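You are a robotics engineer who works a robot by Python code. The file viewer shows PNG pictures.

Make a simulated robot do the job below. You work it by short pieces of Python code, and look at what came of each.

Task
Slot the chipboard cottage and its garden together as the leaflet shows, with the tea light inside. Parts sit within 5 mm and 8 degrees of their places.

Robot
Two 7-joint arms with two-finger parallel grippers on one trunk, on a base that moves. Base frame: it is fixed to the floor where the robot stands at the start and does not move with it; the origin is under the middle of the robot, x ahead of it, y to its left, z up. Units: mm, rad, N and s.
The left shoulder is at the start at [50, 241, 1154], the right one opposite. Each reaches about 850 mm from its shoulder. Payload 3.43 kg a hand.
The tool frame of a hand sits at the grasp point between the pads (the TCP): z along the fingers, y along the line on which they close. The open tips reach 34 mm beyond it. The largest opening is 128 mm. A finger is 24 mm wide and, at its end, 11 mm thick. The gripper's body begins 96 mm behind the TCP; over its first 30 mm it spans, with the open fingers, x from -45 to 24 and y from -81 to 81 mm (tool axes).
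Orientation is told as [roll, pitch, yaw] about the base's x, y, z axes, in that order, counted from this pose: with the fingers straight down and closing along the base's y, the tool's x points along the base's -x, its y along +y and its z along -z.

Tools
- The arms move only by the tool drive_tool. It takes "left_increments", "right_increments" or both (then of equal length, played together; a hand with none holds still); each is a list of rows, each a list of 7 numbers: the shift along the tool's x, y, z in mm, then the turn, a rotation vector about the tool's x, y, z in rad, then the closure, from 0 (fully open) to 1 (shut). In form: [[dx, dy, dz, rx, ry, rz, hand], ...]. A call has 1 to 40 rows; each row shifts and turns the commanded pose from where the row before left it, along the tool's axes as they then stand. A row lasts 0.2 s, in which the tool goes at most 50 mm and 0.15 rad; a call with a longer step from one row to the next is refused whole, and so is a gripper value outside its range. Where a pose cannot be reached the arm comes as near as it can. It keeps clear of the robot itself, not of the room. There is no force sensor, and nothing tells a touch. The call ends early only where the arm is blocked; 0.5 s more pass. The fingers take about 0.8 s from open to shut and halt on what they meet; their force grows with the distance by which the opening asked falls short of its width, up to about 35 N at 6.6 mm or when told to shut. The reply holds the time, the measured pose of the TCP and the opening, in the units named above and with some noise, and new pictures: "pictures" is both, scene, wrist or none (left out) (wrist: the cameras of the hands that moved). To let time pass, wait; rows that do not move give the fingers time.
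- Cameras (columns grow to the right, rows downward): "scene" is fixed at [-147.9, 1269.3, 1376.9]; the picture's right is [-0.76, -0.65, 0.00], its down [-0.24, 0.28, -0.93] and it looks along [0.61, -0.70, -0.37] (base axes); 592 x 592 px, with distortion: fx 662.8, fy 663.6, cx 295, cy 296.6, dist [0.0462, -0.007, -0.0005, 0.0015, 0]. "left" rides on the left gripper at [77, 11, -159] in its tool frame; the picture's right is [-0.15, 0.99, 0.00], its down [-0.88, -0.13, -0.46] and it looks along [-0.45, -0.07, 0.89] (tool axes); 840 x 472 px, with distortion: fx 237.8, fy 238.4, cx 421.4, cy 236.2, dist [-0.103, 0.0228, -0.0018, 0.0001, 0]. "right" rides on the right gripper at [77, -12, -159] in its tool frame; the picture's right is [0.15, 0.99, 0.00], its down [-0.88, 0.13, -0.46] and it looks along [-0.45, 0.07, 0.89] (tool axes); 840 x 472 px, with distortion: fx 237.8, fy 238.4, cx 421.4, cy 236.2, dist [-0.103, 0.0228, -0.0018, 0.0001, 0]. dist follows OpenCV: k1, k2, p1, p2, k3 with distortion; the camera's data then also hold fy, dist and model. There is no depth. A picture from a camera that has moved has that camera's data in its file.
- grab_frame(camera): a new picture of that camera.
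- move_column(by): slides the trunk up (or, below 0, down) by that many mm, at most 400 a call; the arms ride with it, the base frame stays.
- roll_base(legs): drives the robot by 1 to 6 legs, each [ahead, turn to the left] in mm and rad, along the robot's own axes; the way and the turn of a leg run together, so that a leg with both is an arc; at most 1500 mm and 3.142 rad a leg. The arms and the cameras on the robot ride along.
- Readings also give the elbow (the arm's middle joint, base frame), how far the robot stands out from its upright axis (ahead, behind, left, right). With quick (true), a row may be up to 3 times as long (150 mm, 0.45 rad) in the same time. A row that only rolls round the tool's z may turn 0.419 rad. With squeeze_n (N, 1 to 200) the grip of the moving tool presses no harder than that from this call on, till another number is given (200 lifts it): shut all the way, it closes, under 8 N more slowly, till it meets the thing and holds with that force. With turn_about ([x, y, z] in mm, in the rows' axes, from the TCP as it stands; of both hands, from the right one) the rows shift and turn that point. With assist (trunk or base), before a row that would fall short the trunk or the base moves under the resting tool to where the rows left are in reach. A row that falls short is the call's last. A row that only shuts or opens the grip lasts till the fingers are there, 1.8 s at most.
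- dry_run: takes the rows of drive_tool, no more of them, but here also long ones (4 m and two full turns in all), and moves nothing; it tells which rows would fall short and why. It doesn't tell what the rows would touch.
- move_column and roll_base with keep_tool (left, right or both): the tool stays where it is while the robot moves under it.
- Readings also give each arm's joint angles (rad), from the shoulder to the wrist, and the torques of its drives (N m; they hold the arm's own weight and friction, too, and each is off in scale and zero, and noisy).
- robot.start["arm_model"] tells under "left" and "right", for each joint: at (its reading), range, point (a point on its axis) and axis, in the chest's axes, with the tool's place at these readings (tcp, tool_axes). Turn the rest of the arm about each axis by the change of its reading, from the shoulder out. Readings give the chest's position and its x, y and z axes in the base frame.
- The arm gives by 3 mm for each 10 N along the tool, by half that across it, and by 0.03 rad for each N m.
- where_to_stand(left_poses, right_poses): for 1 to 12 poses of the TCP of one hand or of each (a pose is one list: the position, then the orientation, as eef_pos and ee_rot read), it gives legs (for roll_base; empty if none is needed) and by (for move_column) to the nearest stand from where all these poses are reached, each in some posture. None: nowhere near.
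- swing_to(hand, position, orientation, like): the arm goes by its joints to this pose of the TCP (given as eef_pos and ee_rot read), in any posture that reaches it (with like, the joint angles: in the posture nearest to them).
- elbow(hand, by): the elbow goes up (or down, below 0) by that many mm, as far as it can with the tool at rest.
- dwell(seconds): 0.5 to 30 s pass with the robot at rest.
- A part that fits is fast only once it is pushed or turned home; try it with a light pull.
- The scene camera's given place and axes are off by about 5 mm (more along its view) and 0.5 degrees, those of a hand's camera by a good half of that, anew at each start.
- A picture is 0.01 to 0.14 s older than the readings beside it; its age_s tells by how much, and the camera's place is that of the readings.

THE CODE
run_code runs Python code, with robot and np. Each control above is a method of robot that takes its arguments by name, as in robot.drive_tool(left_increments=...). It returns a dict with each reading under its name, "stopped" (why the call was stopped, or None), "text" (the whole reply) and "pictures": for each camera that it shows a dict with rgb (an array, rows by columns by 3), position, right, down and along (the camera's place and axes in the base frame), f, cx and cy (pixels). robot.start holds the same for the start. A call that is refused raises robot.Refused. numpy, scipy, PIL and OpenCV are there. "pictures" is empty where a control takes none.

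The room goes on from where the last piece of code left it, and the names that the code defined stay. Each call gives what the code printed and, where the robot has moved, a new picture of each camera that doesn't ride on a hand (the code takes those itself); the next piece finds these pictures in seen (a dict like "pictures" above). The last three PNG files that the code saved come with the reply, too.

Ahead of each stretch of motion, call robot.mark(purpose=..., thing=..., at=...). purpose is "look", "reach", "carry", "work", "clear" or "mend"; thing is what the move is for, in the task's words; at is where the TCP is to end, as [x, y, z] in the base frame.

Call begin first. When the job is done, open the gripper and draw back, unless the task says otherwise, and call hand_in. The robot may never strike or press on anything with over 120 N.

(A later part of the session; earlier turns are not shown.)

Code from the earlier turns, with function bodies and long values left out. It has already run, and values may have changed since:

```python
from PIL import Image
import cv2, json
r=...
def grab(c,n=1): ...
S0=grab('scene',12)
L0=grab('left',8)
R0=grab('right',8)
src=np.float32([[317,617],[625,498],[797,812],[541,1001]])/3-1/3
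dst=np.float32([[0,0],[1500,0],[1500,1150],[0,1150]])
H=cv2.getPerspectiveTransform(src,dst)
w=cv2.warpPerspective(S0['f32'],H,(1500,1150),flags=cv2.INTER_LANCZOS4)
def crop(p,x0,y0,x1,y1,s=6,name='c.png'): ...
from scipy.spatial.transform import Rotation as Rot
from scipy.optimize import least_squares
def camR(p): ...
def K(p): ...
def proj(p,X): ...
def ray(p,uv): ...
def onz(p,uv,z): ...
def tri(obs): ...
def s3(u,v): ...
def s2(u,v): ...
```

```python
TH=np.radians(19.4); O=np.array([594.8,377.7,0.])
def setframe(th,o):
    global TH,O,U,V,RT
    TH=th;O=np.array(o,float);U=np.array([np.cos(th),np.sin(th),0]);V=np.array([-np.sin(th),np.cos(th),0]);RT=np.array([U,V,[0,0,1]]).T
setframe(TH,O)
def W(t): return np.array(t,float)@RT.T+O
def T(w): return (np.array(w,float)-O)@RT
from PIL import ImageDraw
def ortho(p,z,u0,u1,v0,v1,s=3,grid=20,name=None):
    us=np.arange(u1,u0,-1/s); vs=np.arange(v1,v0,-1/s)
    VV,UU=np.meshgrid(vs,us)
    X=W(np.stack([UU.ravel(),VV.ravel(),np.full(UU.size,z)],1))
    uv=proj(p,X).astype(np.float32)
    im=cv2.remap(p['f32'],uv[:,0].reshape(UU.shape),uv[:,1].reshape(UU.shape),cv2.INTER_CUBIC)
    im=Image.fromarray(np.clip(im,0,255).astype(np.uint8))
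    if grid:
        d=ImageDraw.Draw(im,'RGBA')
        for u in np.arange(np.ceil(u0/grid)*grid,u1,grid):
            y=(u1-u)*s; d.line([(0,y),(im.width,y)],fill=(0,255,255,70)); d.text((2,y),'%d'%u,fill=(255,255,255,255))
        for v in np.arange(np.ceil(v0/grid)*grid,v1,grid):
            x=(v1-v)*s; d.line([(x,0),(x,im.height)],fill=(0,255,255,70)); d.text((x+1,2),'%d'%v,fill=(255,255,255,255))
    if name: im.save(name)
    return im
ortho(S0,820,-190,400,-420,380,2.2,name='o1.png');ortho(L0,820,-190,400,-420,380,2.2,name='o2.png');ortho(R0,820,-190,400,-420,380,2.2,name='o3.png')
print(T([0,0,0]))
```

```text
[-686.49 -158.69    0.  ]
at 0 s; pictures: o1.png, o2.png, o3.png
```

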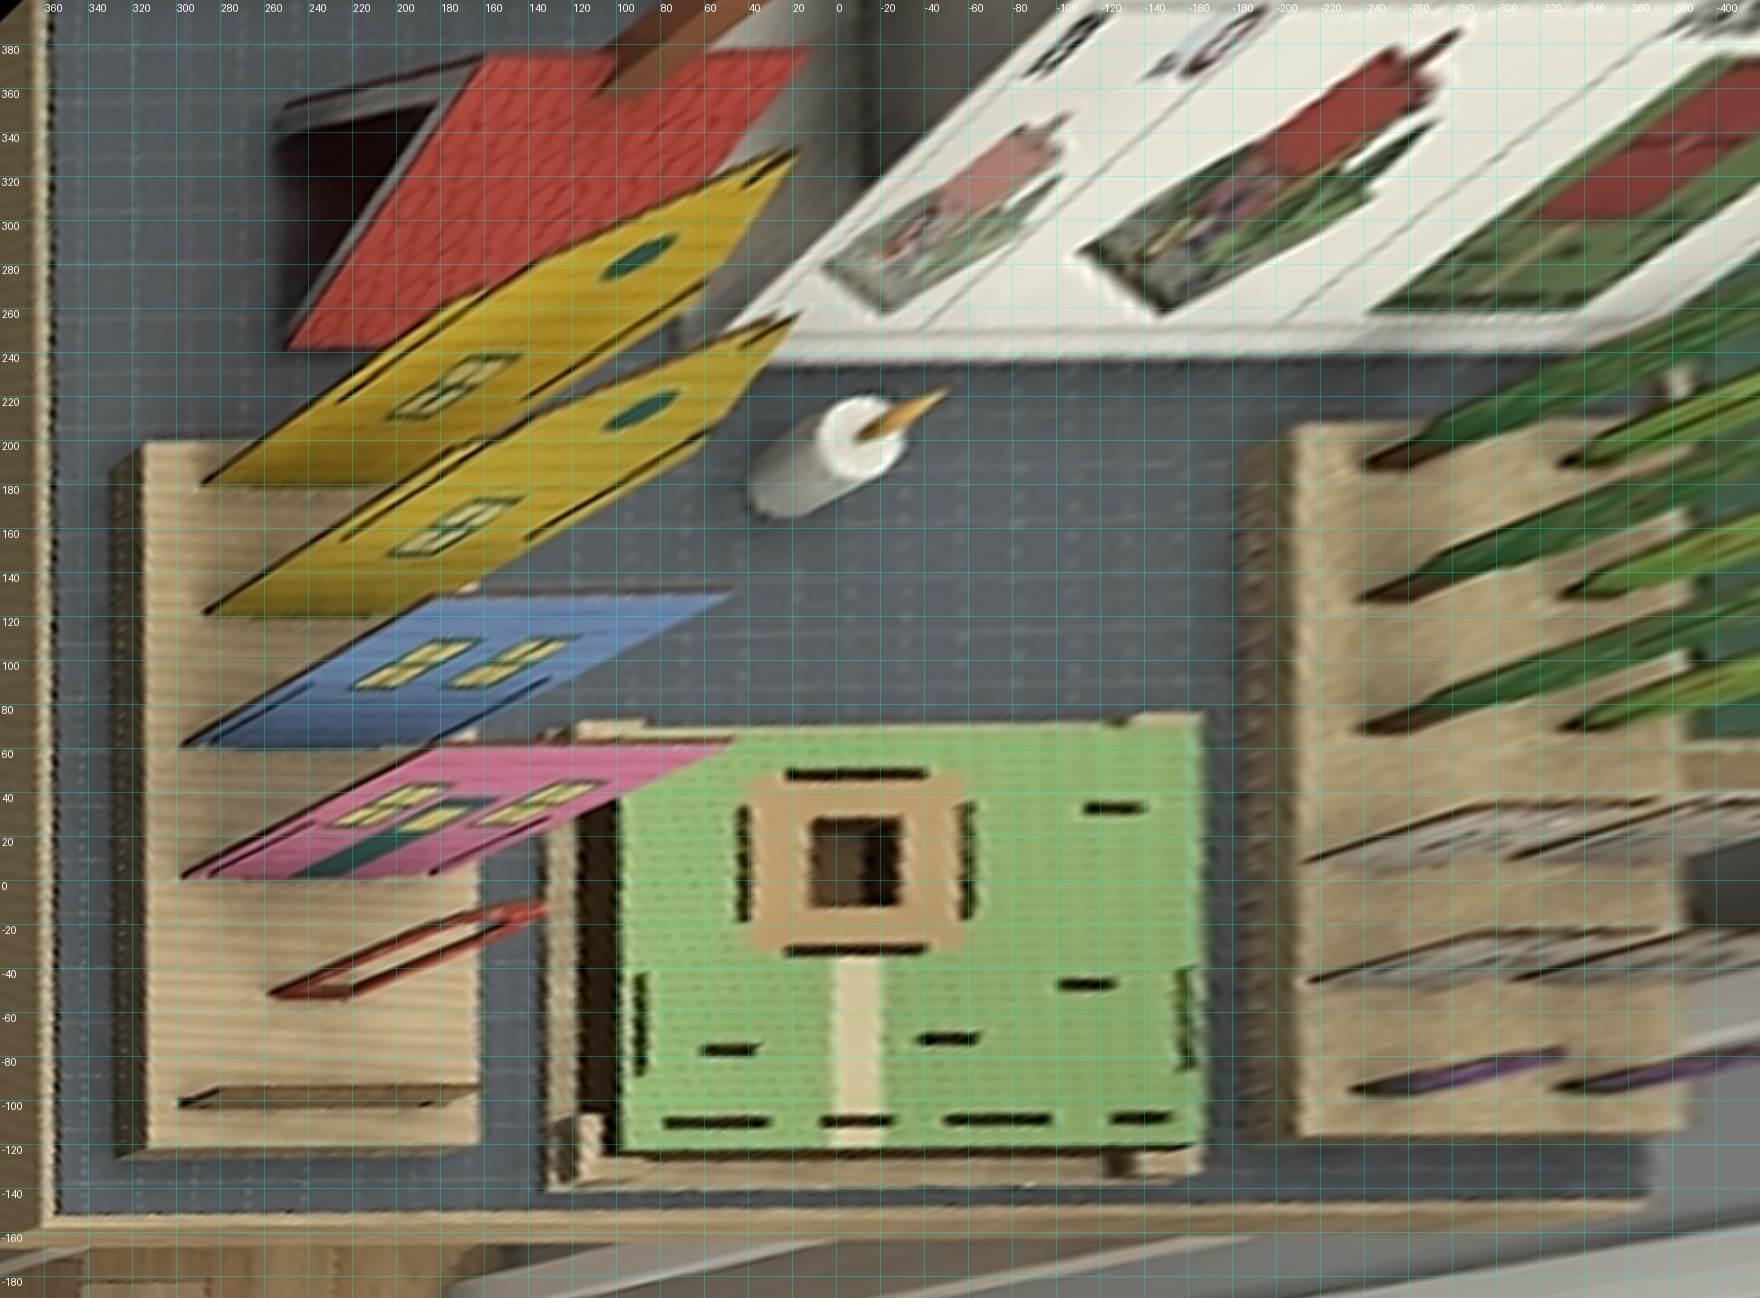

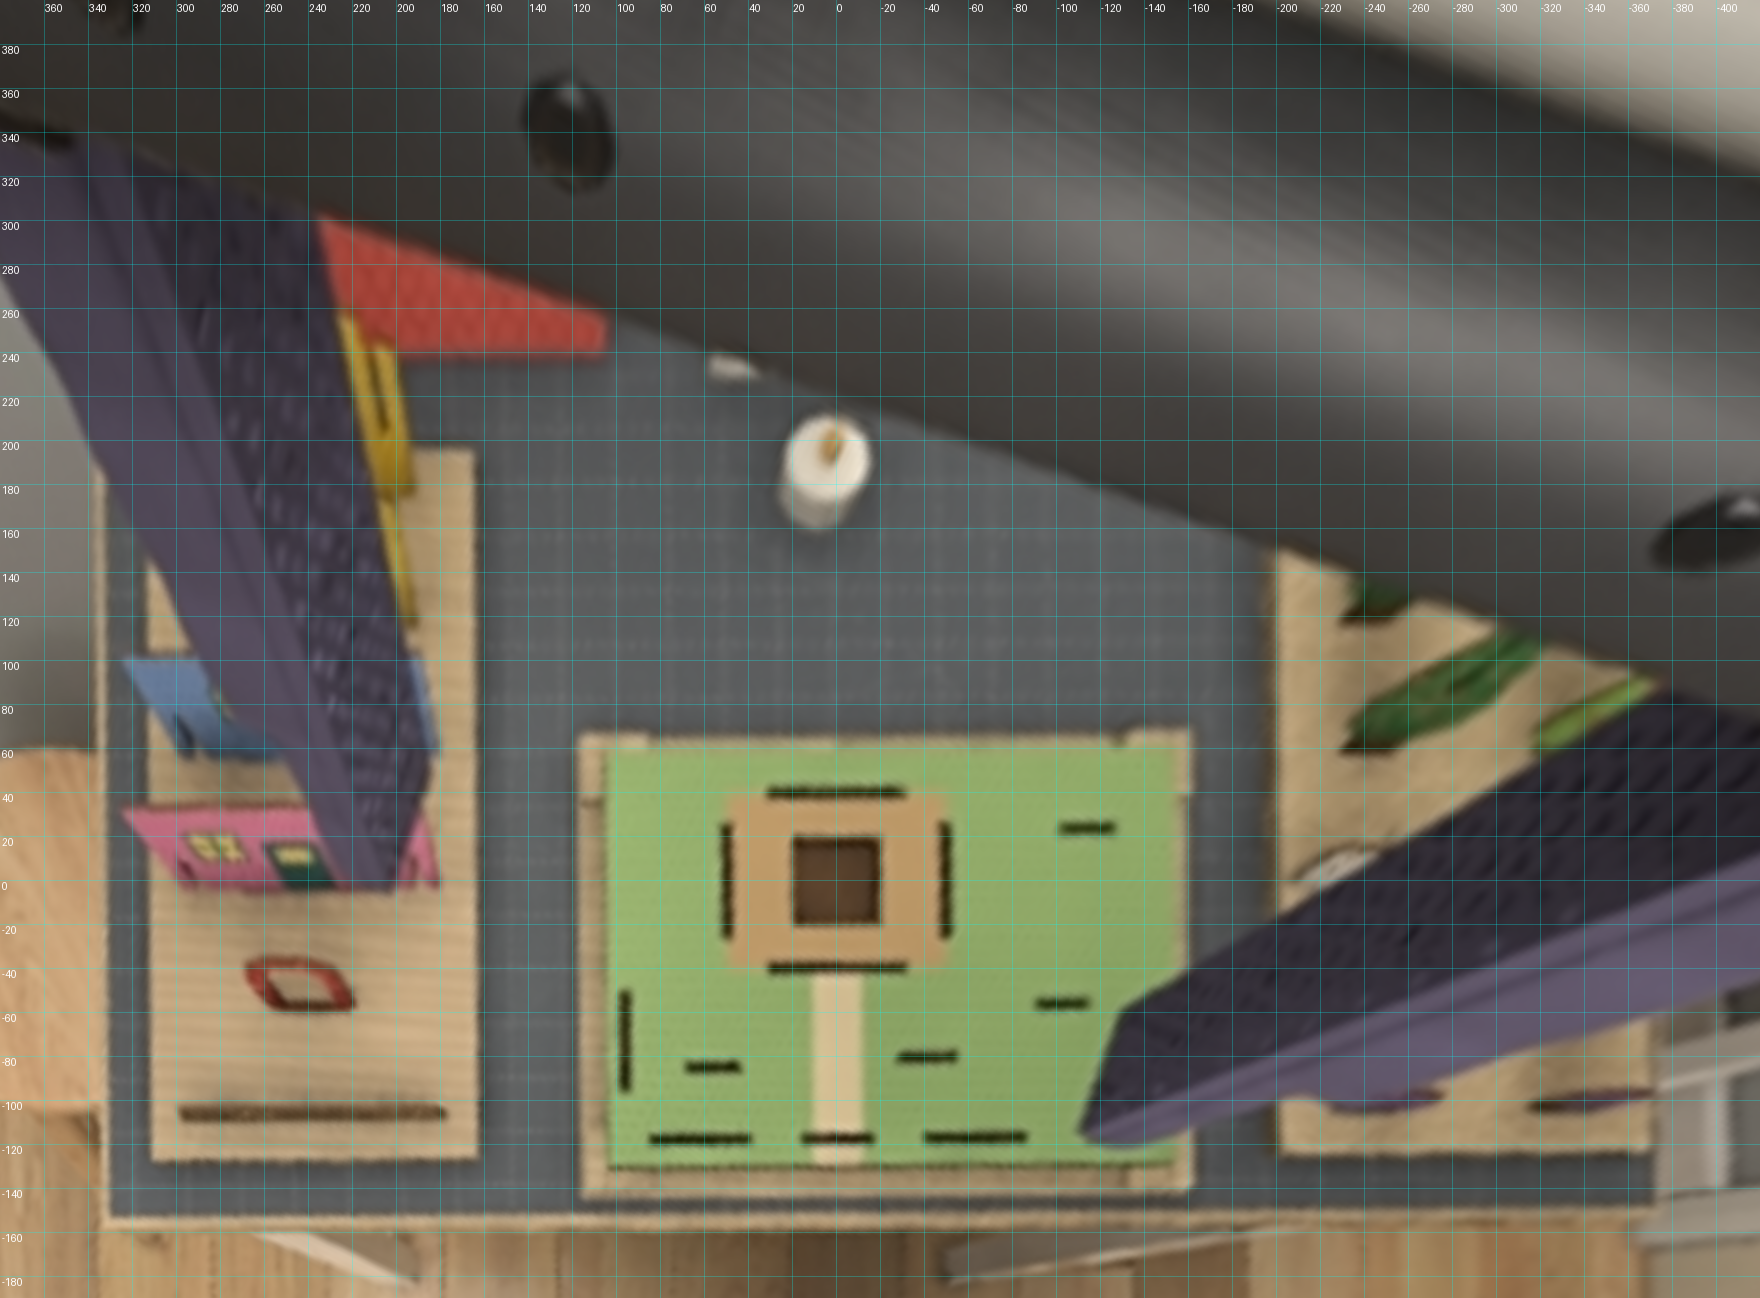

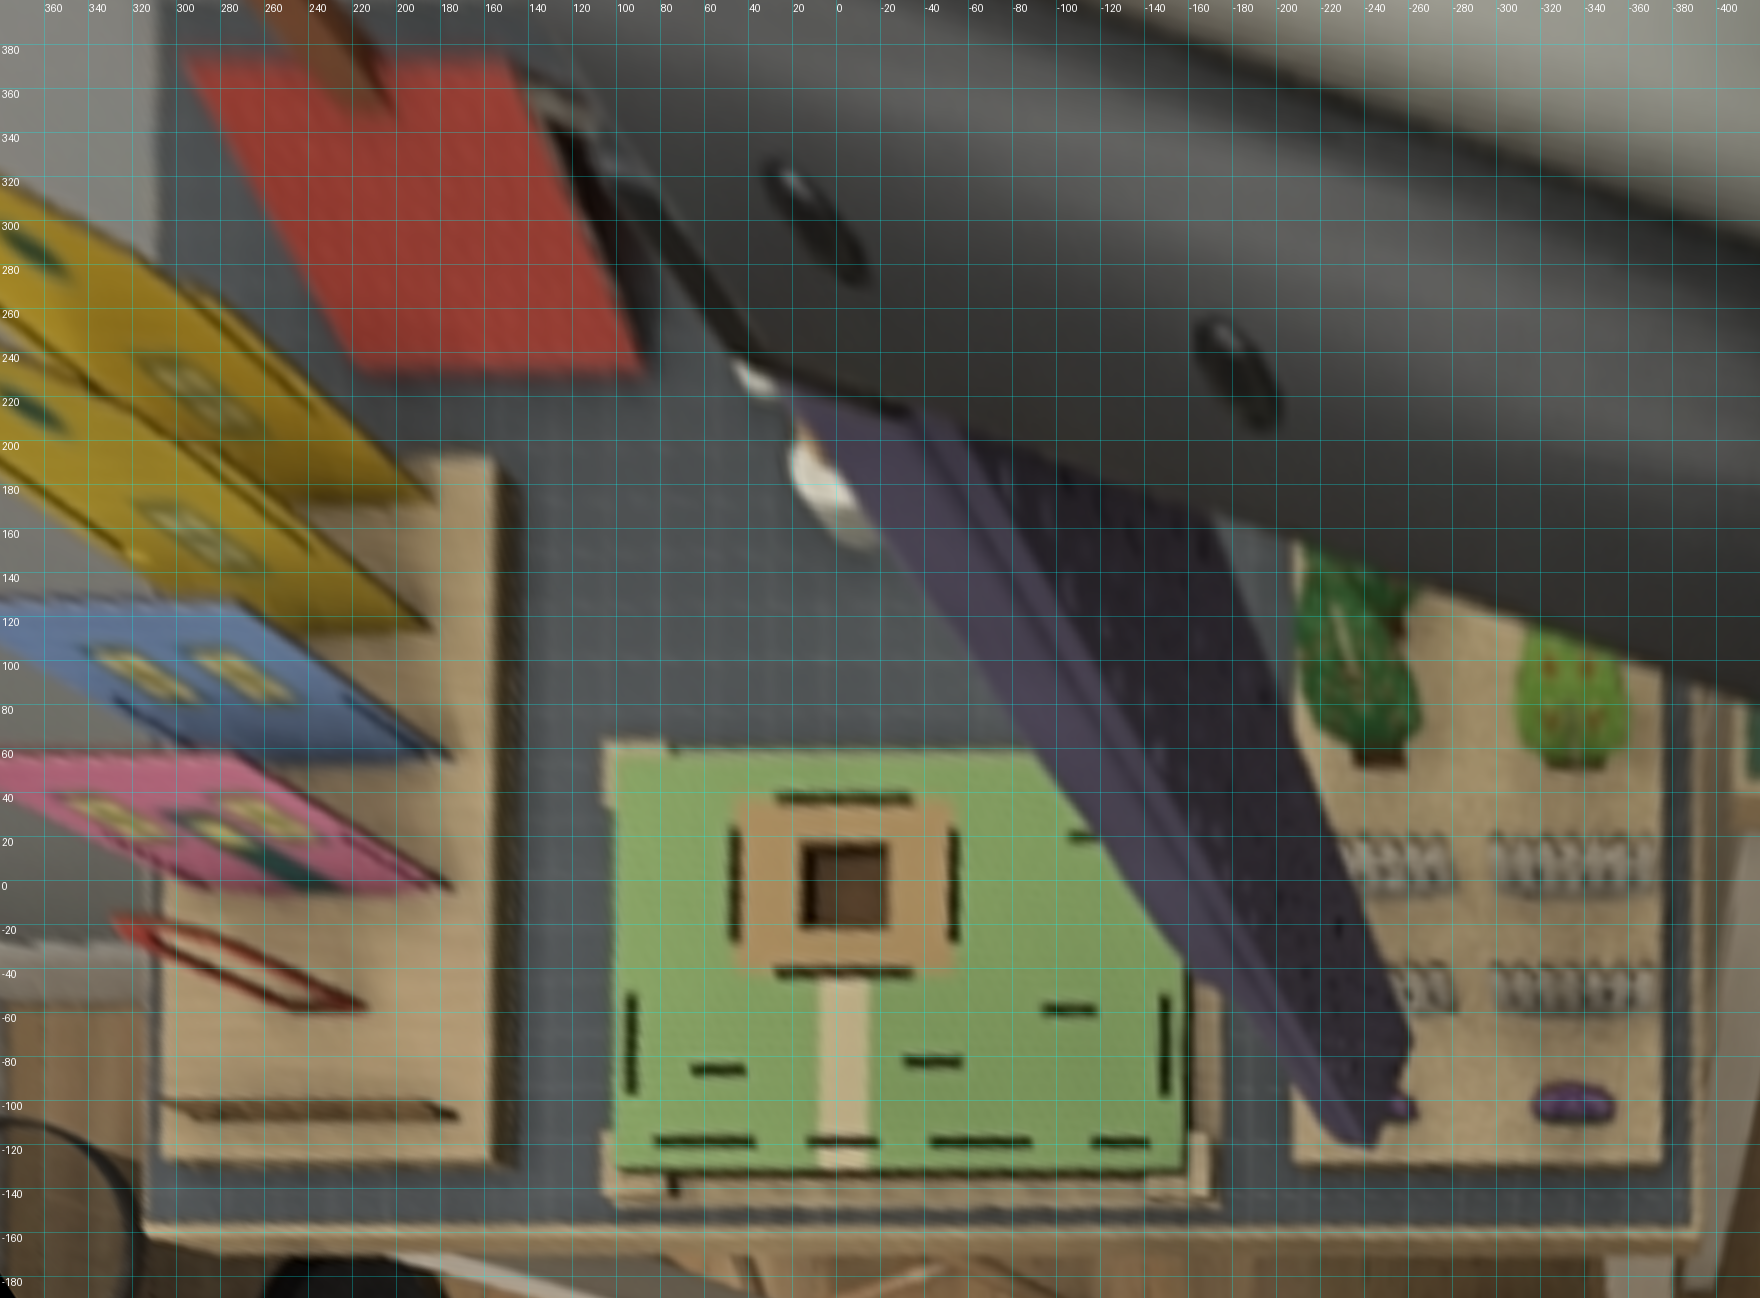

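```python
for c in ['left','right']:
    P=[robot.grab_frame(camera=c)['pictures'][c] for i in range(6)]
    print(np.array([np.r_[p['position'],p['along']*1000] for p in P]))
    print(np.abs(P[0]['rgb'].astype(int)-P[1]['rgb']).mean())
AM=robot.start['arm_model']
def fk(h,q):
    m=AM[h]; R=np.eye(3); t=np.zeros(3); pts=[]
    for i in range(7):
        a=np.array(m['axis'][i]); a/=np.linalg.norm(a); p=np.array(m['point'][i])
        pts.append(R@p+t)
        Ri=Rot.from_rotvec(a*(q[i]-m['at'][i])).as_matrix(); ti=p-Ri@p
        t=R@ti+t; R=R@Ri
    return R@np.array(m['tcp'])+t, R@np.array(m['tool_axes']).T, np.array(pts)
for h in AM:
    p=np.array(AM[h]['point']); print(h,np.linalg.norm(p[3]-p[1]),np.linalg.norm(p[5]-p[3]))
    q=np.array(AM[h]['at']); q[3]=0.035; _,_,pp=fk(h,q); print(np.linalg.norm(pp[5]-pp[1]))
R00=np.diag([-1.,1,-1])
def rpy2R(e): return Rot.from_euler('xyz',e).as_matrix()@R00
def R2rpy(R): return Rot.from_matrix(R@R00).as_euler('xyz')
def pose(t,yawdeg): return list(map(float,W(t)))+[0,0,float(TH+np.radians(yawdeg))]
lp=[pose([180,8,845],0),pose([0,0,850],0),pose([177,240,950],-90),pose([-105,240,860],-90),pose([0,50,950],0),pose([0,-50,950],0),pose([290,165,910],0),pose([0,0,1000],0)]
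rp=[pose([177,-330,900],90),pose([-107,-330,860],90),pose([-117,61,860],90),pose([24,-114,900],90)]
for a,b in [(lp,rp),(lp[:6],rp)]:
    r=robot.where_to_stand(left_poses=a,right_poses=b); print(r['text'])
```

```text
[[ 350.6  428.7 1304.9  452.2  -66.6 -889.4]
 [ 350.6  428.7 1304.9  452.2  -66.6 -889.4]
 [ 350.6  428.7 1304.9  452.2  -66.6 -889.4]
 [ 350.6  428.7 1304.9  452.2  -66.6 -889.4]
 [ 350.6  428.7 1304.9  452.2  -66.6 -889.4]
 [ 350.6  428.7 1304.9  452.2  -66.6 -889.4]]
8.75026651197202
[[ 404.5  -76.6 1271.   450.    67.5 -890.5]
 [ 404.5  -76.6 1271.   450.    67.5 -890.5]
 [ 404.5  -76.6 1271.   450.    67.5 -890.5]
 [ 404.5  -76.6 1271.   450.    67.5 -890.5]
 [ 404.5  -76.6 1271.   450.    67.5 -890.5]
 [ 404.5  -76.6 1271.   450.    67.5 -890.5]]
0.8269597457627119
left 310.5588511055513 300.67013486543686
610.5226309257853
right 310.59513840367816 300.70633515109057
610.596963979797
legs: None
by: None
legs: [[0.0, 0.785], [318.2, 0.0], [0.0, -0.524]]
by: 0.0
at 0 s; pictures: scene
```

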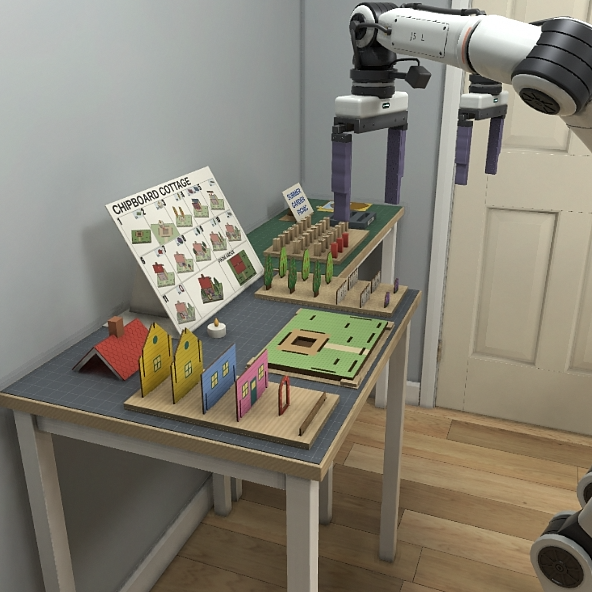

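```python
print('knee L',tri([(S0,s3(1680,1700)),(L0,s2(668,105))]))
print('knees',tri([(L0,s2(640,150)),(R0,s2(1005,90))]),tri([(L0,s2(490,185)),(R0,s2(835,60))]))
print('leg L foot',T(onz(L0,s2(920,235),0)),T(onz(R0,s2(1115,275),0)))
print('leg R foot',T(onz(L0,s2(705,357),0)),T(onz(R0,s2(860,315),0)),T(onz(S0,s3(1165,1680),0)))
print('wheel',onz(L0,s2(705,60),100),onz(L0,s2(715,115),100))
def onu(p,uv,u):
    d=ray(p,uv)@RT; o=T(p['position']); t=(u-o[0])/d[:,0]; return o+d*t[:,None]
def onv(p,uv,v):
    d=ray(p,uv)@RT; o=T(p['position']); t=(v-o[1])/d[:,1]; return o+d*t[:,None]
# quick scene-camera correction by matching plate features to the hand cameras' mean
def c6(x,y,x0,y0,s): return np.array([(x+.5)/s-.5+x0,(y+.5)/s-.5+y0])
sc=[((662,700),(23,-115)),((938,763),(-57,-104)),((958,876),(-81,-42)),((852,1052),(-85.5,55)),((1191,763),(-118,-128)),((1128,864),(-117.5,-64)),((1058,970),(-117.5,-1)),((982,1089),(-118,60.5)),((744,918),(-41,-1)),((438,868),(39,-1)),((520,979),(-1,48.5)),((661,812),(-1,-51.5)),((747,1119),(-73.5,94.5))]
def pert(p,x):
    q=dict(p); Rm=camR(p)@Rot.from_rotvec(x[3:6]).as_matrix().T
    q['position']=p['position']+x[:3]; q['right'],q['down'],q['along']=Rm; return q
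def res(x):
    q=pert(S0,x)
    return np.r_[np.concatenate([proj(q,W([*t,820]))[0]-c6(*a,230,230,8) for a,t in sc])/0.3,x[:3]/5,x[3:]/0.009]
s=least_squares(res,np.zeros(6)); print(s.x*[1,1,1,1e3,1e3,1e3],np.abs(s.fun[:-6]).max()*.3)
S1=pert(S0,s.x)
def elev(p,u,v0,v1,z0,z1,s=5,grid=10,axis='u',name=None):
    vs=np.arange(v1,v0,-1/s); zs=np.arange(z1,z0,-1/s); VV,ZZ=np.meshgrid(vs,zs)
    X=np.stack([np.full(VV.size,u),VV.ravel(),ZZ.ravel()],1)
    if axis=='v': X=X[:,[1,0,2]]
    uv=proj(p,W(X)).astype(np.float32)
    im=cv2.remap(p['f32'],uv[:,0].reshape(VV.shape),uv[:,1].reshape(VV.shape),cv2.INTER_CUBIC)
    im=Image.fromarray(np.clip(im,0,255).astype(np.uint8)); d=ImageDraw.Draw(im,'RGBA')
    if grid:
        for z in np.arange(np.ceil(z0/grid)*grid,z1,grid):
            y=(z1-z)*s; d.line([(0,y),(im.width,y)],fill=(0,255,255,60)); d.text((2,y),'%d'%z,fill=(255,255,255,255))
        for v in np.arange(np.ceil(v0/grid)*grid,v1,grid):
            x=(v1-v)*s; d.line([(x,0),(x,im.height)],fill=(0,255,255,60)); d.text((x+1,2),'%d'%v,fill=(255,255,255,255))
    if name: im.save(name)
    return im
def tile(ims,cols,name):
    w=max(i.width for i in ims); h=max(i.height for i in ims); rows=(len(ims)+cols-1)//cols
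    o=Image.new('RGB',(w*cols,h*rows))
    for k,i in enumerate(ims): o.paste(i,((k%cols)*w,(k//cols)*h))
    o.save(name); return o
tile([elev(S1,u,170,310,805,960,4) for u in [176,116,56,-4,-58,-107]],3,'e1.png')
tile([elev(S1,u,-385,-190,805,935,4) for u in [176,116,56,-4,-58,-107]],2,'e2.png')
```

```text
knee L (array([123.62, 189.43, 435.82]), [np.float64(0.566795734005823), np.float64(0.38906127605314533)])
knees (array([172.73, 128.62, 441.31]), [np.float64(0.9774736657610066), np.float64(1.0815074313174624)]) (array([ 180.37, -120.64,  468.7 ]), [np.float64(0.4526275152775579), np.float64(0.5201911796045985)])
leg L foot [[-121.27  298.81    0.  ]] [[-119.03  309.04    0.  ]]
leg R foot [[-118.22 -354.54    0.  ]] [[-133.7 -358.2    0. ]] [[-108.68 -379.1     0.  ]]
wheel [[-30.19 194.8  100.  ]] [[ 71.26 192.04 100.  ]]
[-0.99 -0.79  3.88  4.72  4.03 -3.99] 0.485572568734824
at 0 s; pictures: e1.png, e2.png
```

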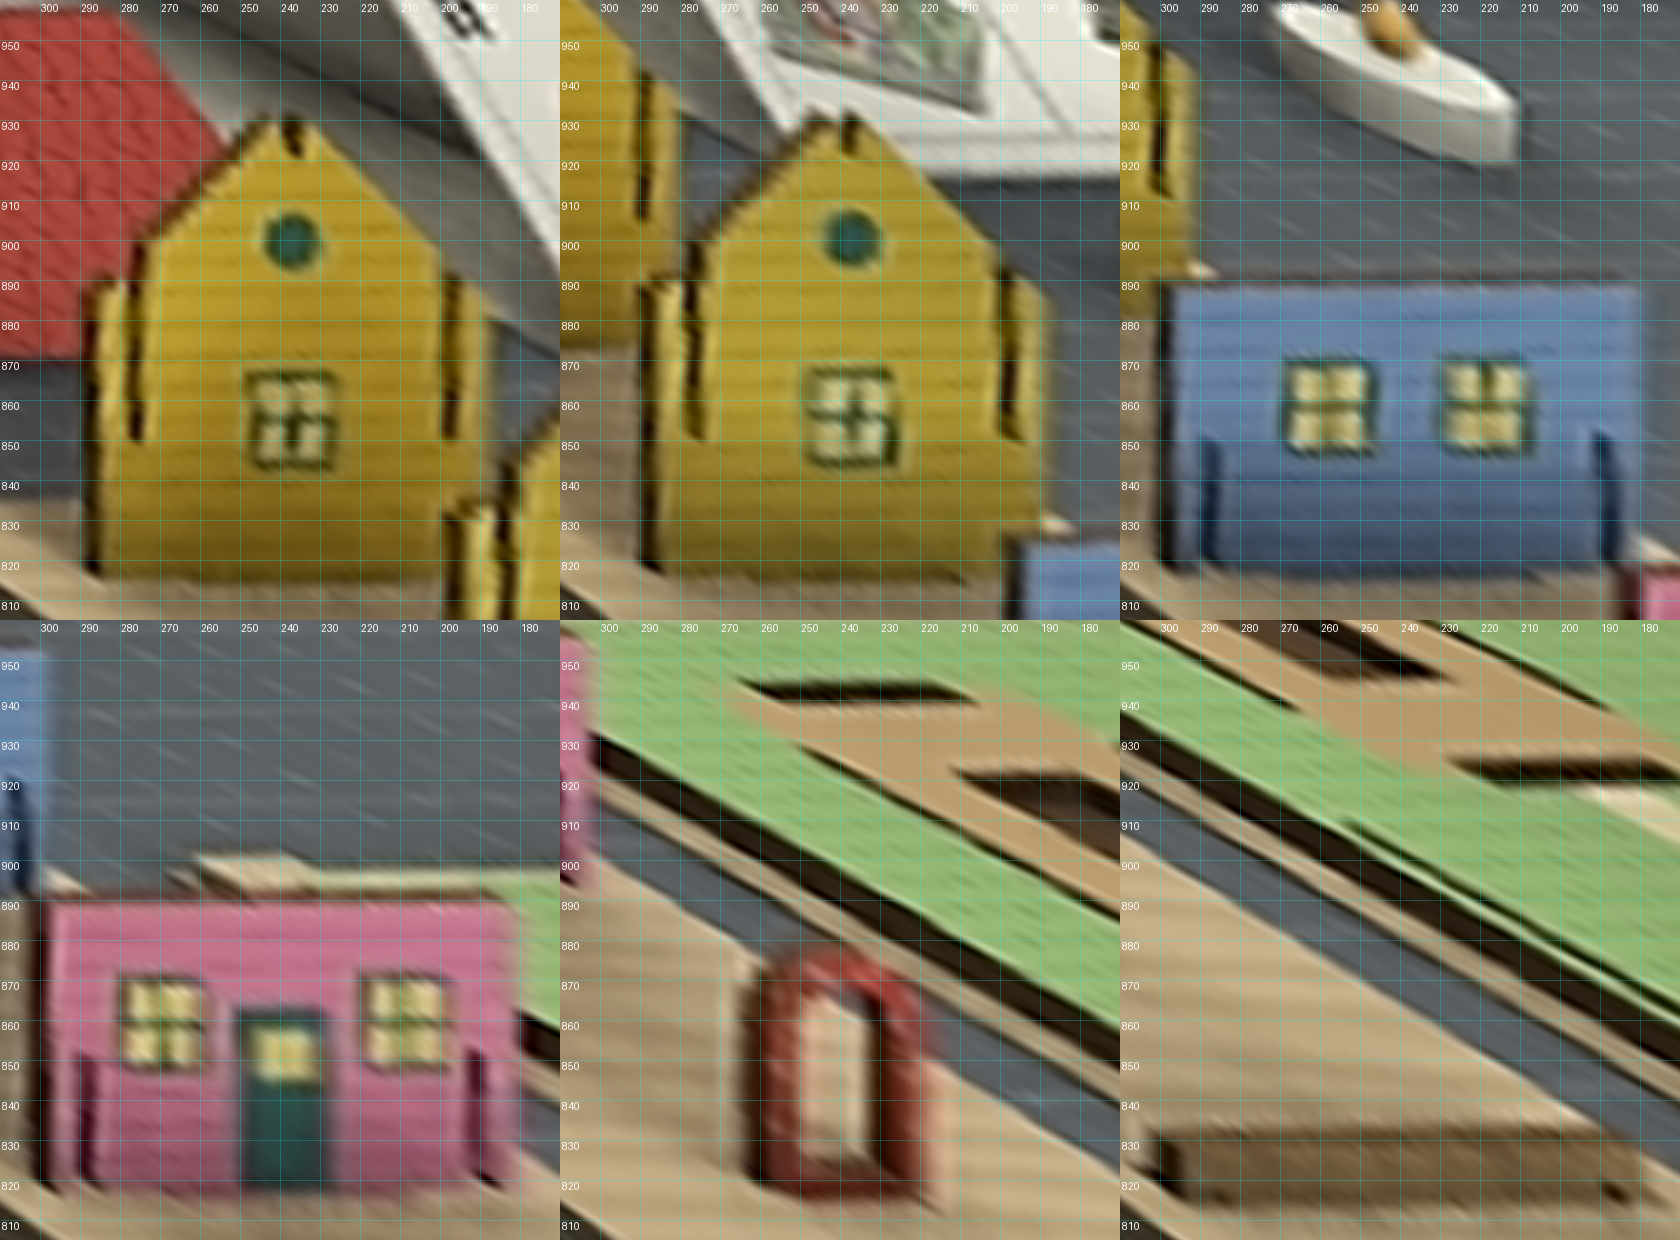

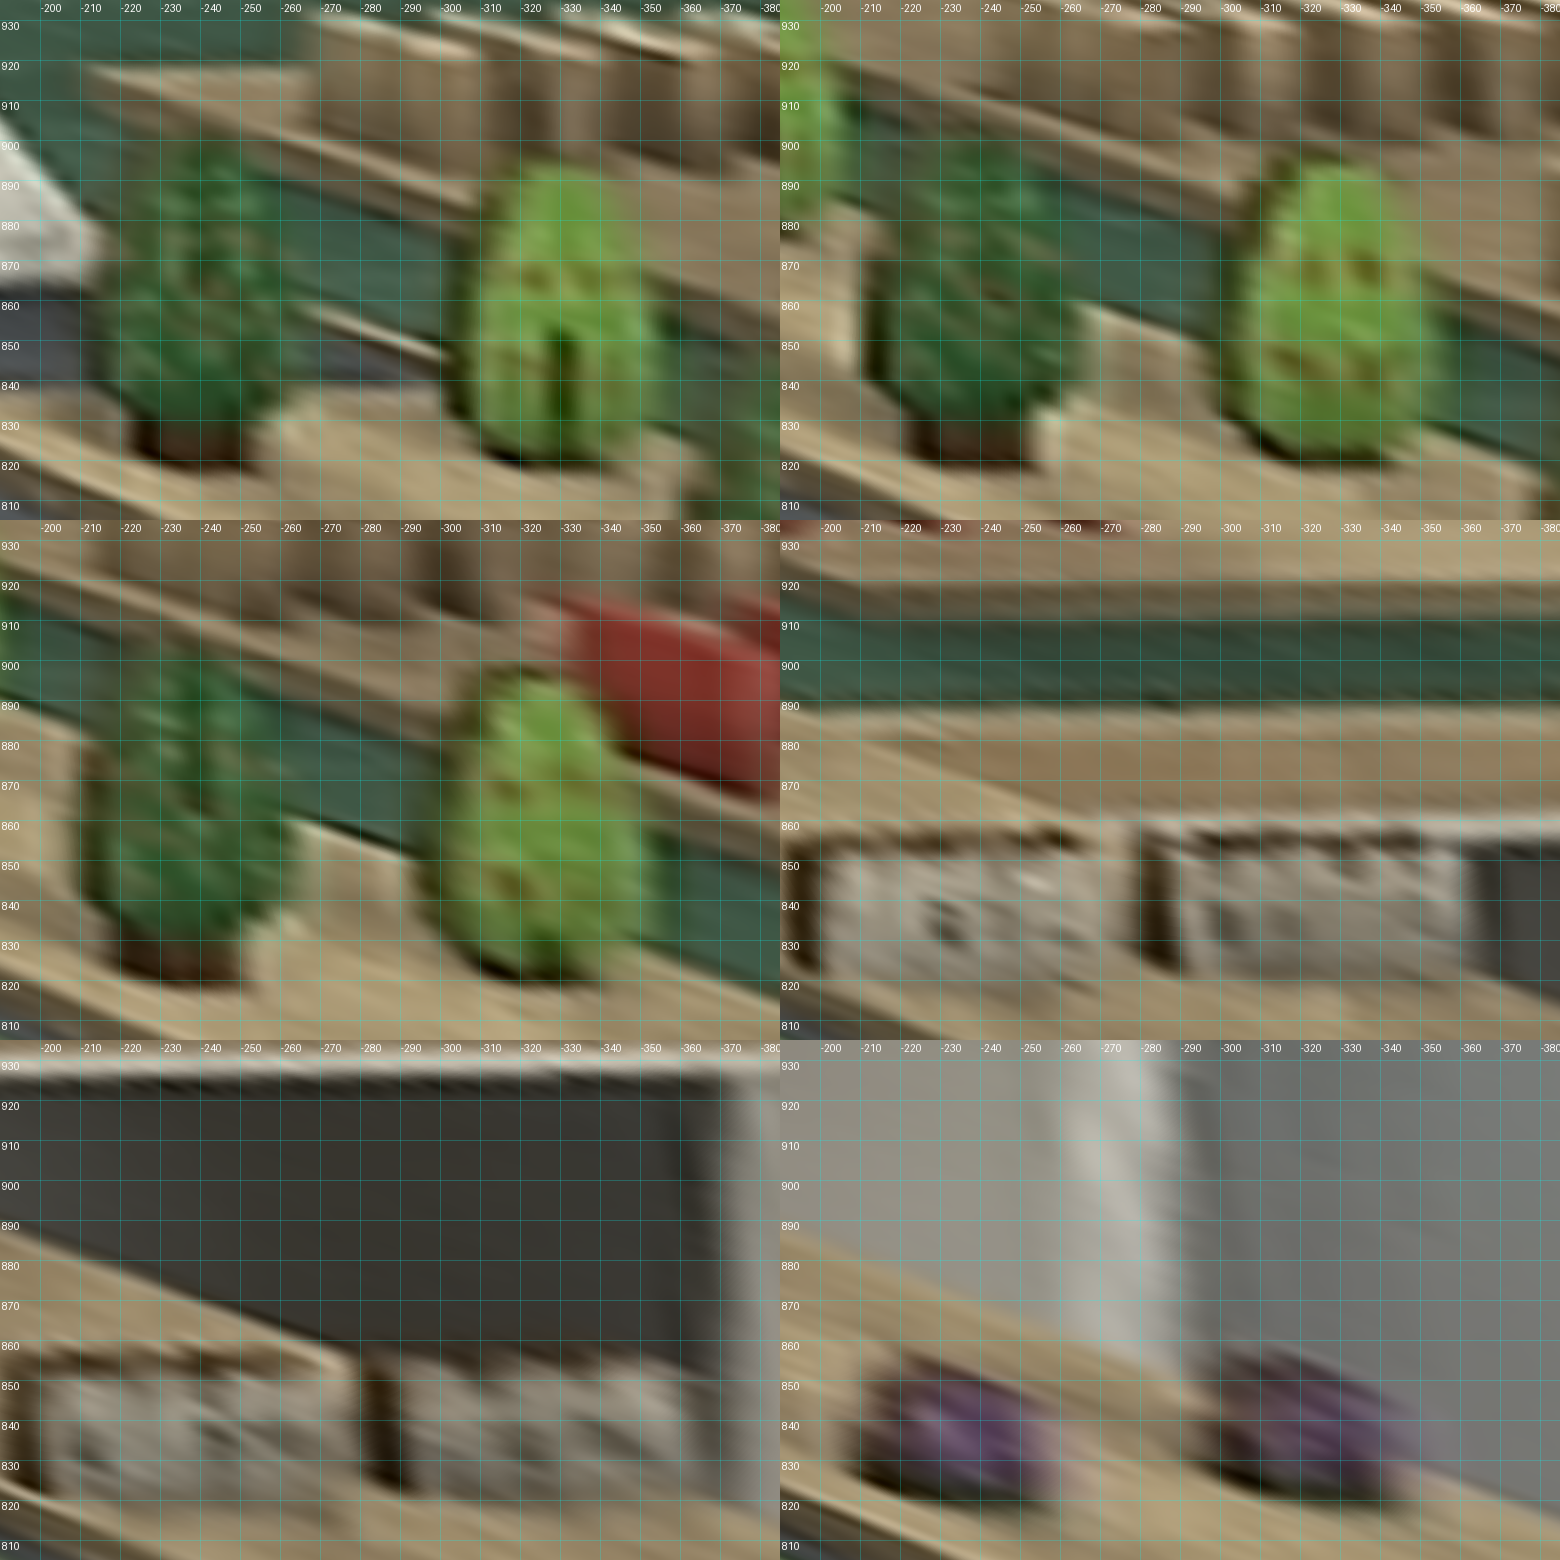

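```python
def arcs(legs):
    x=y=h=0; path=[]
    for s,a in legs:
        for k in range(50):
            h+=a/100; x+=s/50*np.cos(h); y+=s/50*np.sin(h); h+=a/100; path.append((x,y,h))
    return np.array(path)
goal=W([-385,-25,0]); print(goal)
def rs(z):
    e=arcs([[z[0],z[1]],[z[2],TH-z[1]]])[-1]; return [e[0]-goal[0],e[1]-goal[1],(z[0]-z[2])*.01]
s=least_squares(rs,[150,1,150]); legs=[[s.x[0],s.x[1]],[s.x[2],TH-s.x[1]]]; print(legs)
pa=arcs(legs)
for x,y,h in pa[::12]:
    Rz=Rot.from_euler('z',h).as_matrix(); b=np.array([x,y,0])
    print(T(b)[:2],np.degrees(h-TH).round(),'L',T(b+Rz@[429,417,0])[:2],'R',T(b+Rz@[481,-65,0])[:2],'Lelb',T(b+Rz@[138,530,0])[:2],'kneeR',T(b+Rz@[185,-220,0])[:2])
def toolR(yaw,tilt=0):
    # yaw (deg) about vertical in table frame; tilt (deg): fingers lean toward +u
    return RT@Rot.from_euler('y',-tilt,degrees=True).as_matrix()@Rot.from_euler('z',yaw,degrees=True).as_matrix()@R00
def ik(h,p,R,q0,w=0.02):
    lo,hi=np.array(AM[h]['range']).T
    def f(q):
        pp,RR,_=fk(h,q); return np.r_[(pp-p)/100,Rot.from_matrix(RR@R.T).as_rotvec()*3,w*(q-q0)]
    s=least_squares(f,np.clip(q0,lo+.02,hi-.02),bounds=(lo+.01,hi-.01)); return s.x,np.linalg.norm(s.fun[:6])
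ch=np.array([-385,-25,1154.])
for h,L in [('left',[([180,8,845],0,0),([180,8,845],-90,0),([0,0,860],0,0),([177,240,930],-90,0),([0,-50,960],0,0),([57,240,900],-90,0),([40,0,990],-90,0),([-107,240,855],-90,0),([0,0,975],-90,0),([290,165,910],0,20),([0,0,1020],0,20),([-117,0,890],-90,0)]),('right',[([92,-95,1111],0,0),([-107,-240,865],-90,0),([-117,-127,865],-90,0),([177,-330,910],-90,0),([-85,56,910],-90,0),([-85,56,960],0,0),([24,-114,960],0,0),([-73,96,865],0,0),([-73,-148,865],0,0),([-107,-330,865],90,0),([177,-330,910],90,0),([-85,56,910],90,0)])]:
    q=np.array(AM[h]['at'])
    for t,y,ti in L:
        q,e=ik(h,np.array(t)-ch,RT.T@toolR(y,ti),q); print(h,t,y,q,round(e,3),fk(h,q)[2][3]+ch)
```

```text
[239.96 226.24   0.  ]
[[np.float64(175.52452780446384), np.float64(1.3397637326820528)], [np.float64(175.52452780446384), np.float64(-1.0011698577951529)]]
[-683.16 -159.81] -18.0 L [-146.92  105.48] R [-245.29 -369.23] Lelb [-389.22  302.3 ] kneeR [-574.57 -425.95]
[-641.69 -166.12] 1.0 L [-216.78  255.04] R [-160.08 -226.43] Lelb [-508.86  365.2 ] kneeR [-454.56 -384.31]
[-600.35 -159.  ] 19.0 L [-330.31  374.86] R [-124.37  -64.02] Lelb [-642.25  387.07] kneeR [-353.86 -306.86]
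[-563.38 -139.18] 37.0 L [-475.9   452.66] R [-141.81  101.36] Lelb [-775.7   365.66] kneeR [-282.79 -201.57]
[-534.57 -108.7 ] 56.0 L [-638.61  480.46] R [-210.62  252.75] Lelb [-895.56  303.17] kneeR [-248.64  -79.21]
[-508.41  -75.8 ] 45.0 L [-497.25  522.37] R [-121.02  216.63] Lelb [-783.48  397.79] kneeR [-222.15 -101.83]
[-475.23  -50.  ] 31.0 L [-322.04  528.32] R [-29.38 141.83] Lelb [-629.69  475.44] kneeR [-203.39 -143.41]
[-436.87  -32.85] 17.0 L [-150.45  492.41] R [41.83 47.37] Lelb [-461.85  514.25] kneeR [-195.06 -188.27]
[-395.53  -25.32] 3.0 L [  7.67 416.69] R [ 88.51 -61.32] Lelb [-289.59  512.01] kneeR [-197.65 -233.81]
left [180, 8, 845] 0 [-1.14  2.56  0.91  1.78  1.84 -0.85  1.02] 1.53 [ -87.11  374.35 1253.94]
left [180, 8, 845] -90 [-1.14  2.56  0.91  1.78  1.84 -0.85 -0.55] 1.53 [ -87.11  374.35 1253.94]
left [0, 0, 860] 0 [-1.14  2.56  1.    2.14  1.7  -0.95  1.42] 0.945 [ -87.19  373.53 1255.42]
left [177, 240, 930] -90 [-1.14  2.56  0.87  1.33  2.05 -1.24 -1.04] 0.067 [ -87.1   374.82 1253.17]
left [0, -50, 960] 0 [-1.14  2.56  1.29  2.1   1.85 -1.16  1.43] 1.076 [ -88.19  371.53 1260.79]
left [57, 240, 900] -90 [-1.14  2.25  0.96  1.88  1.75 -1.24 -0.7 ] 0.001 [-140.64  446.11 1230.25]
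left [40, 0, 990] -90 [-1.14  2.56  1.32  1.95  1.89 -1.29 -0.27] 0.742 [ -88.37  371.38 1261.44]
left [-107, 240, 855] -90 [-1.14  1.93  0.81  2.47  1.38 -1.24 -0.33] 0.0 [-216.76  500.71 1192.96]
left [0, 0, 975] -90 [-1.14  2.56  1.32  2.06  1.87 -1.27 -0.17] 0.669 [ -88.33  371.42 1261.27]
left [290, 165, 910] 0 [-1.14  2.56  0.86  1.47  1.72 -0.8   0.82] 0.701 [ -87.11  374.95 1252.97]
left [0, 0, 1020] 0 [-1.14  2.56  1.48  2.23  1.59 -1.38  1.64] 0.561 [ -89.39  370.95 1264.36]
left [-117, 0, 890] -90 [-1.14  2.56  1.13  2.41  1.67 -1.04  0.16] 0.777 [ -87.52  372.45 1257.86]
right [92, -95, 1111] 0 [ 1.83  0.3  -1.33  1.36 -1.38  1.93 -2.01] 0.0 [ -44.91 -339.26 1237.44]
right [-107, -240, 865] -90 [ 1.29  1.09 -1.52  2.48 -1.8   1.55 -0.18] 0.001 [-179.68 -531.61 1111.  ]
right [-117, -127, 865] -90 [ 1.3   0.6  -1.54  2.38 -1.82  1.65  0.2 ] 0.0 [ -77.64 -424.55 1082.37]
right [177, -330, 910] -90 [ 1.46  0.74 -1.4   1.26 -1.68  1.63 -1.06] 0.001 [ -93.66 -460.12 1129.93]
right [-85, 56, 910] -90 [ 1.41 -0.03 -1.47  1.81 -1.7   1.71  0.25] 0.0 [ -29.5  -236.85 1106.19]
right [-85, 56, 960] 0 [ 1.5  -0.04 -1.38  1.8  -1.6   1.77 -1.3 ] 0.0 [ -26.72 -232.81 1135.95]
right [24, -114, 960] 0 [ 1.47  0.5  -1.32  1.88 -1.59  1.79 -1.77] 0.0 [ -54.25 -396.98 1131.19]
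right [-73, 96, 865] 0 [ 1.32 -0.14 -1.53  1.62 -1.82  1.66 -1.4 ] 0.0 [ -40.38 -202.15 1079.32]
right [-73, -148, 865] 0 [ 1.3   0.69 -1.5   2.28 -1.79  1.63 -1.57] 0.0 [ -91.82 -447.8  1088.3 ]
right [-107, -330, 865] 90 [ 2.1   0.83 -2.56  2.5  -1.9   1.09 -2.99] 0.804 [-138.7  -487.5  1248.45]
right [177, -330, 910] 90 [ 2.12  0.58 -2.56  1.99 -1.92  0.83 -2.99] 1.765 [-100.61 -427.36 1278.61]
right [-85, 56, 910] 90 [ 1.98 -0.1  -1.92  1.81 -1.23  1.12 -2.95] 0.0 [ -51.36 -215.79 1270.13]
at 0 s; pictures: none, as the robot has not moved
```

```python
print('other leg',T(tri([(L0,s2(1155,20)),(R0,s2(1382,155))])[0]),' bin',T(tri([(L0,s2(1312,97)),(R0,s2(1465,265))])[0]),'stool',T(onz(L0,s2(1140,300),450)))
rng=np.random.default_rng(0)
lo,hi=np.array(AM['left']['range']).T
sols=[]
for k in range(40):
    q,e=ik('left',np.array([100,8,950])-ch,RT.T@toolR(0),rng.uniform(lo,hi),w=0.003)
    if e<0.01: sols.append(np.r_[q,fk('left',q)[2][3]+ch])
sols=np.array(sols); print(sols[np.argsort(sols[:,0])])
```

```text
other leg [-292.91  938.22   33.25]  bin [   9.29 1249.92   28.72] stool [[117.68 552.18 450.  ]]
[[   1.26    0.16   -1.02    1.45    1.17   -2.      1.12  -38.01  248.14 1069.01]
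 [   1.26    0.16   -1.02    1.45    1.17   -2.      1.12  -38.01  248.14 1069.01]
 [   1.26    0.16   -1.02    1.45    1.17   -2.      1.12  -38.01  248.14 1069.01]
 [   1.26    0.16   -1.02    1.45    1.17   -2.      1.12  -38.01  248.14 1069.01]
 [   1.26    0.16   -1.02    1.45    1.17   -2.      1.12  -38.01  248.14 1069.01]
 [   1.32    0.19   -1.11    1.45    1.25   -1.94    1.14  -34.99  256.88 1084.82]
 [   1.51    0.25   -1.39    1.45   -1.65    1.73   -1.96  -30.39  274.91 1139.4 ]
 [   1.61    0.26   -1.52    1.45    1.6    -1.63    1.19  -30.9   277.96 1166.35]
 [   1.65    0.27   -1.59    1.45   -1.49    1.59   -1.96  -31.74  278.21 1179.25]
 [   1.74    0.26   -1.7     1.45    1.74   -1.5     1.17  -34.23  276.55 1202.38]
 [   1.8     0.25   -1.79    1.45   -1.32    1.44   -1.98  -37.06  273.42 1220.38]
 [   1.83    0.24   -1.82    1.45   -1.3     1.42   -1.99  -38.15  272.04 1226.17]
 [   2.21    0.     -2.41    1.45    2.47   -1.03    0.88  -78.15  204.13 1328.16]]
at 0 s; pictures: none, as the robot has not moved
```

```python
LOG=[]; VIEWS=[]
def note(r):
    global last
    last=r; LOG.append({k:v for k,v in r.items() if k not in('pictures','text')}); return r
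def tcp(h,r=None):
    r=r or last; return np.array(r[h+'_eef_pos'],float), rpy2R(r[h+'_ee_rot'])
def show(h=None):
    for k in ([h] if h else ['left','right']):
        p,R=tcp(k); print(k,'T',T(p),'rpy',np.degrees(Rot.from_matrix(RT.T@R@R00).as_euler('xyz')),'open',last[k+'_opening'],'q',np.array(last[k+'_joint angles']),'tq',np.array(last[k+'_joint torques']))
    print('t',last['t'],'stopped',last['stopped'])
def view(c,tag,n=None):
    p=grab(c,n or (24 if c=='left' else 6)); p['tag']=tag
    if c!='scene': p['tp'],p['tR']=tcp(c); p['open']=last[c+'_opening']
    VIEWS.append(p); return p
note(robot.start)
for p,c in [(L0,'left'),(R0,'right')]:
    p['tp'],p['tR']=tcp(c); p['open']=128; p['tag']='start'
L0=view('left','start',40); R0=view('right','start',8)
robot.mark(purpose='reach',thing='tea light',at=list(map(float,W([180,8,850]))))
r=note(robot.roll_base(legs=[[175.5,1.34],[175.5,-1.001]])); print(r['text'])
show()
L1=view('left','stand',40); R1=view('right','stand',8)
def big(p,name,s=2): Image.fromarray(p['rgb']).resize((p['rgb'].shape[1]*s,p['rgb'].shape[0]*s),Image.BICUBIC).save(name)
big(L1,'l.png'); big(R1,'r.png')
```

```text
t: 6.6
left_eef_pos: [499.7, 766.6, 1146.8]
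left_ee_rot: [0.0, 0.001, 0.345]
left_opening: 128.1
left_joint angles: [-0.361, 2.248, 0.527, 1.485, 2.194, -1.682, 0.251]
left_joint torques: [7.45, 6.37, 4.83, -3.28, -0.1, -0.13, -0.18]
left_elbow: [202.8, 721.6, 1336.1]
right_eef_pos: [712.8, 330.4, 1111.7]
right_ee_rot: [0.0, 0.0, 0.345]
right_opening: 127.9
right_joint angles: [1.838, 0.279, -1.33, 1.332, -1.382, 1.93, -2.023]
right_joint torques: [13.76, 0.3, 6.89, -0.32, 0.18, -0.26, -0.05]
right_elbow: [662.9, 57.9, 1239.8]
trunk travel left (down, up): [-325.0, 76.0]
robot x, y, heading: [239.2, 229.7, 0.344]
stands out: [527.0, 280.0, 545.0, 376.0]
chest position: [237.9, 228.2, 1152.3]
chest axes: [[0.9407, 0.3393, -0.0001], [-0.3393, 0.9407, 0.0002], [0.0001, -0.0001, 1.0]]
left T [  39.48  398.41 1146.8 ] rpy [-0.    0.06  0.37] open 128.1 q [-0.36  2.25  0.53  1.49  2.19 -1.68  0.25] tq [ 7.45  6.37  4.83 -3.28 -0.1  -0.13 -0.18]
right T [  95.59  -83.81 1111.7 ] rpy [0.   0.   0.37] open 127.9 q [ 1.84  0.28 -1.33  1.33 -1.38  1.93 -2.02] tq [13.76  0.3   6.89 -0.32  0.18 -0.26 -0.05]
t 6.6 stopped None
at 7 s; pictures: scene, l.png, r.png
```

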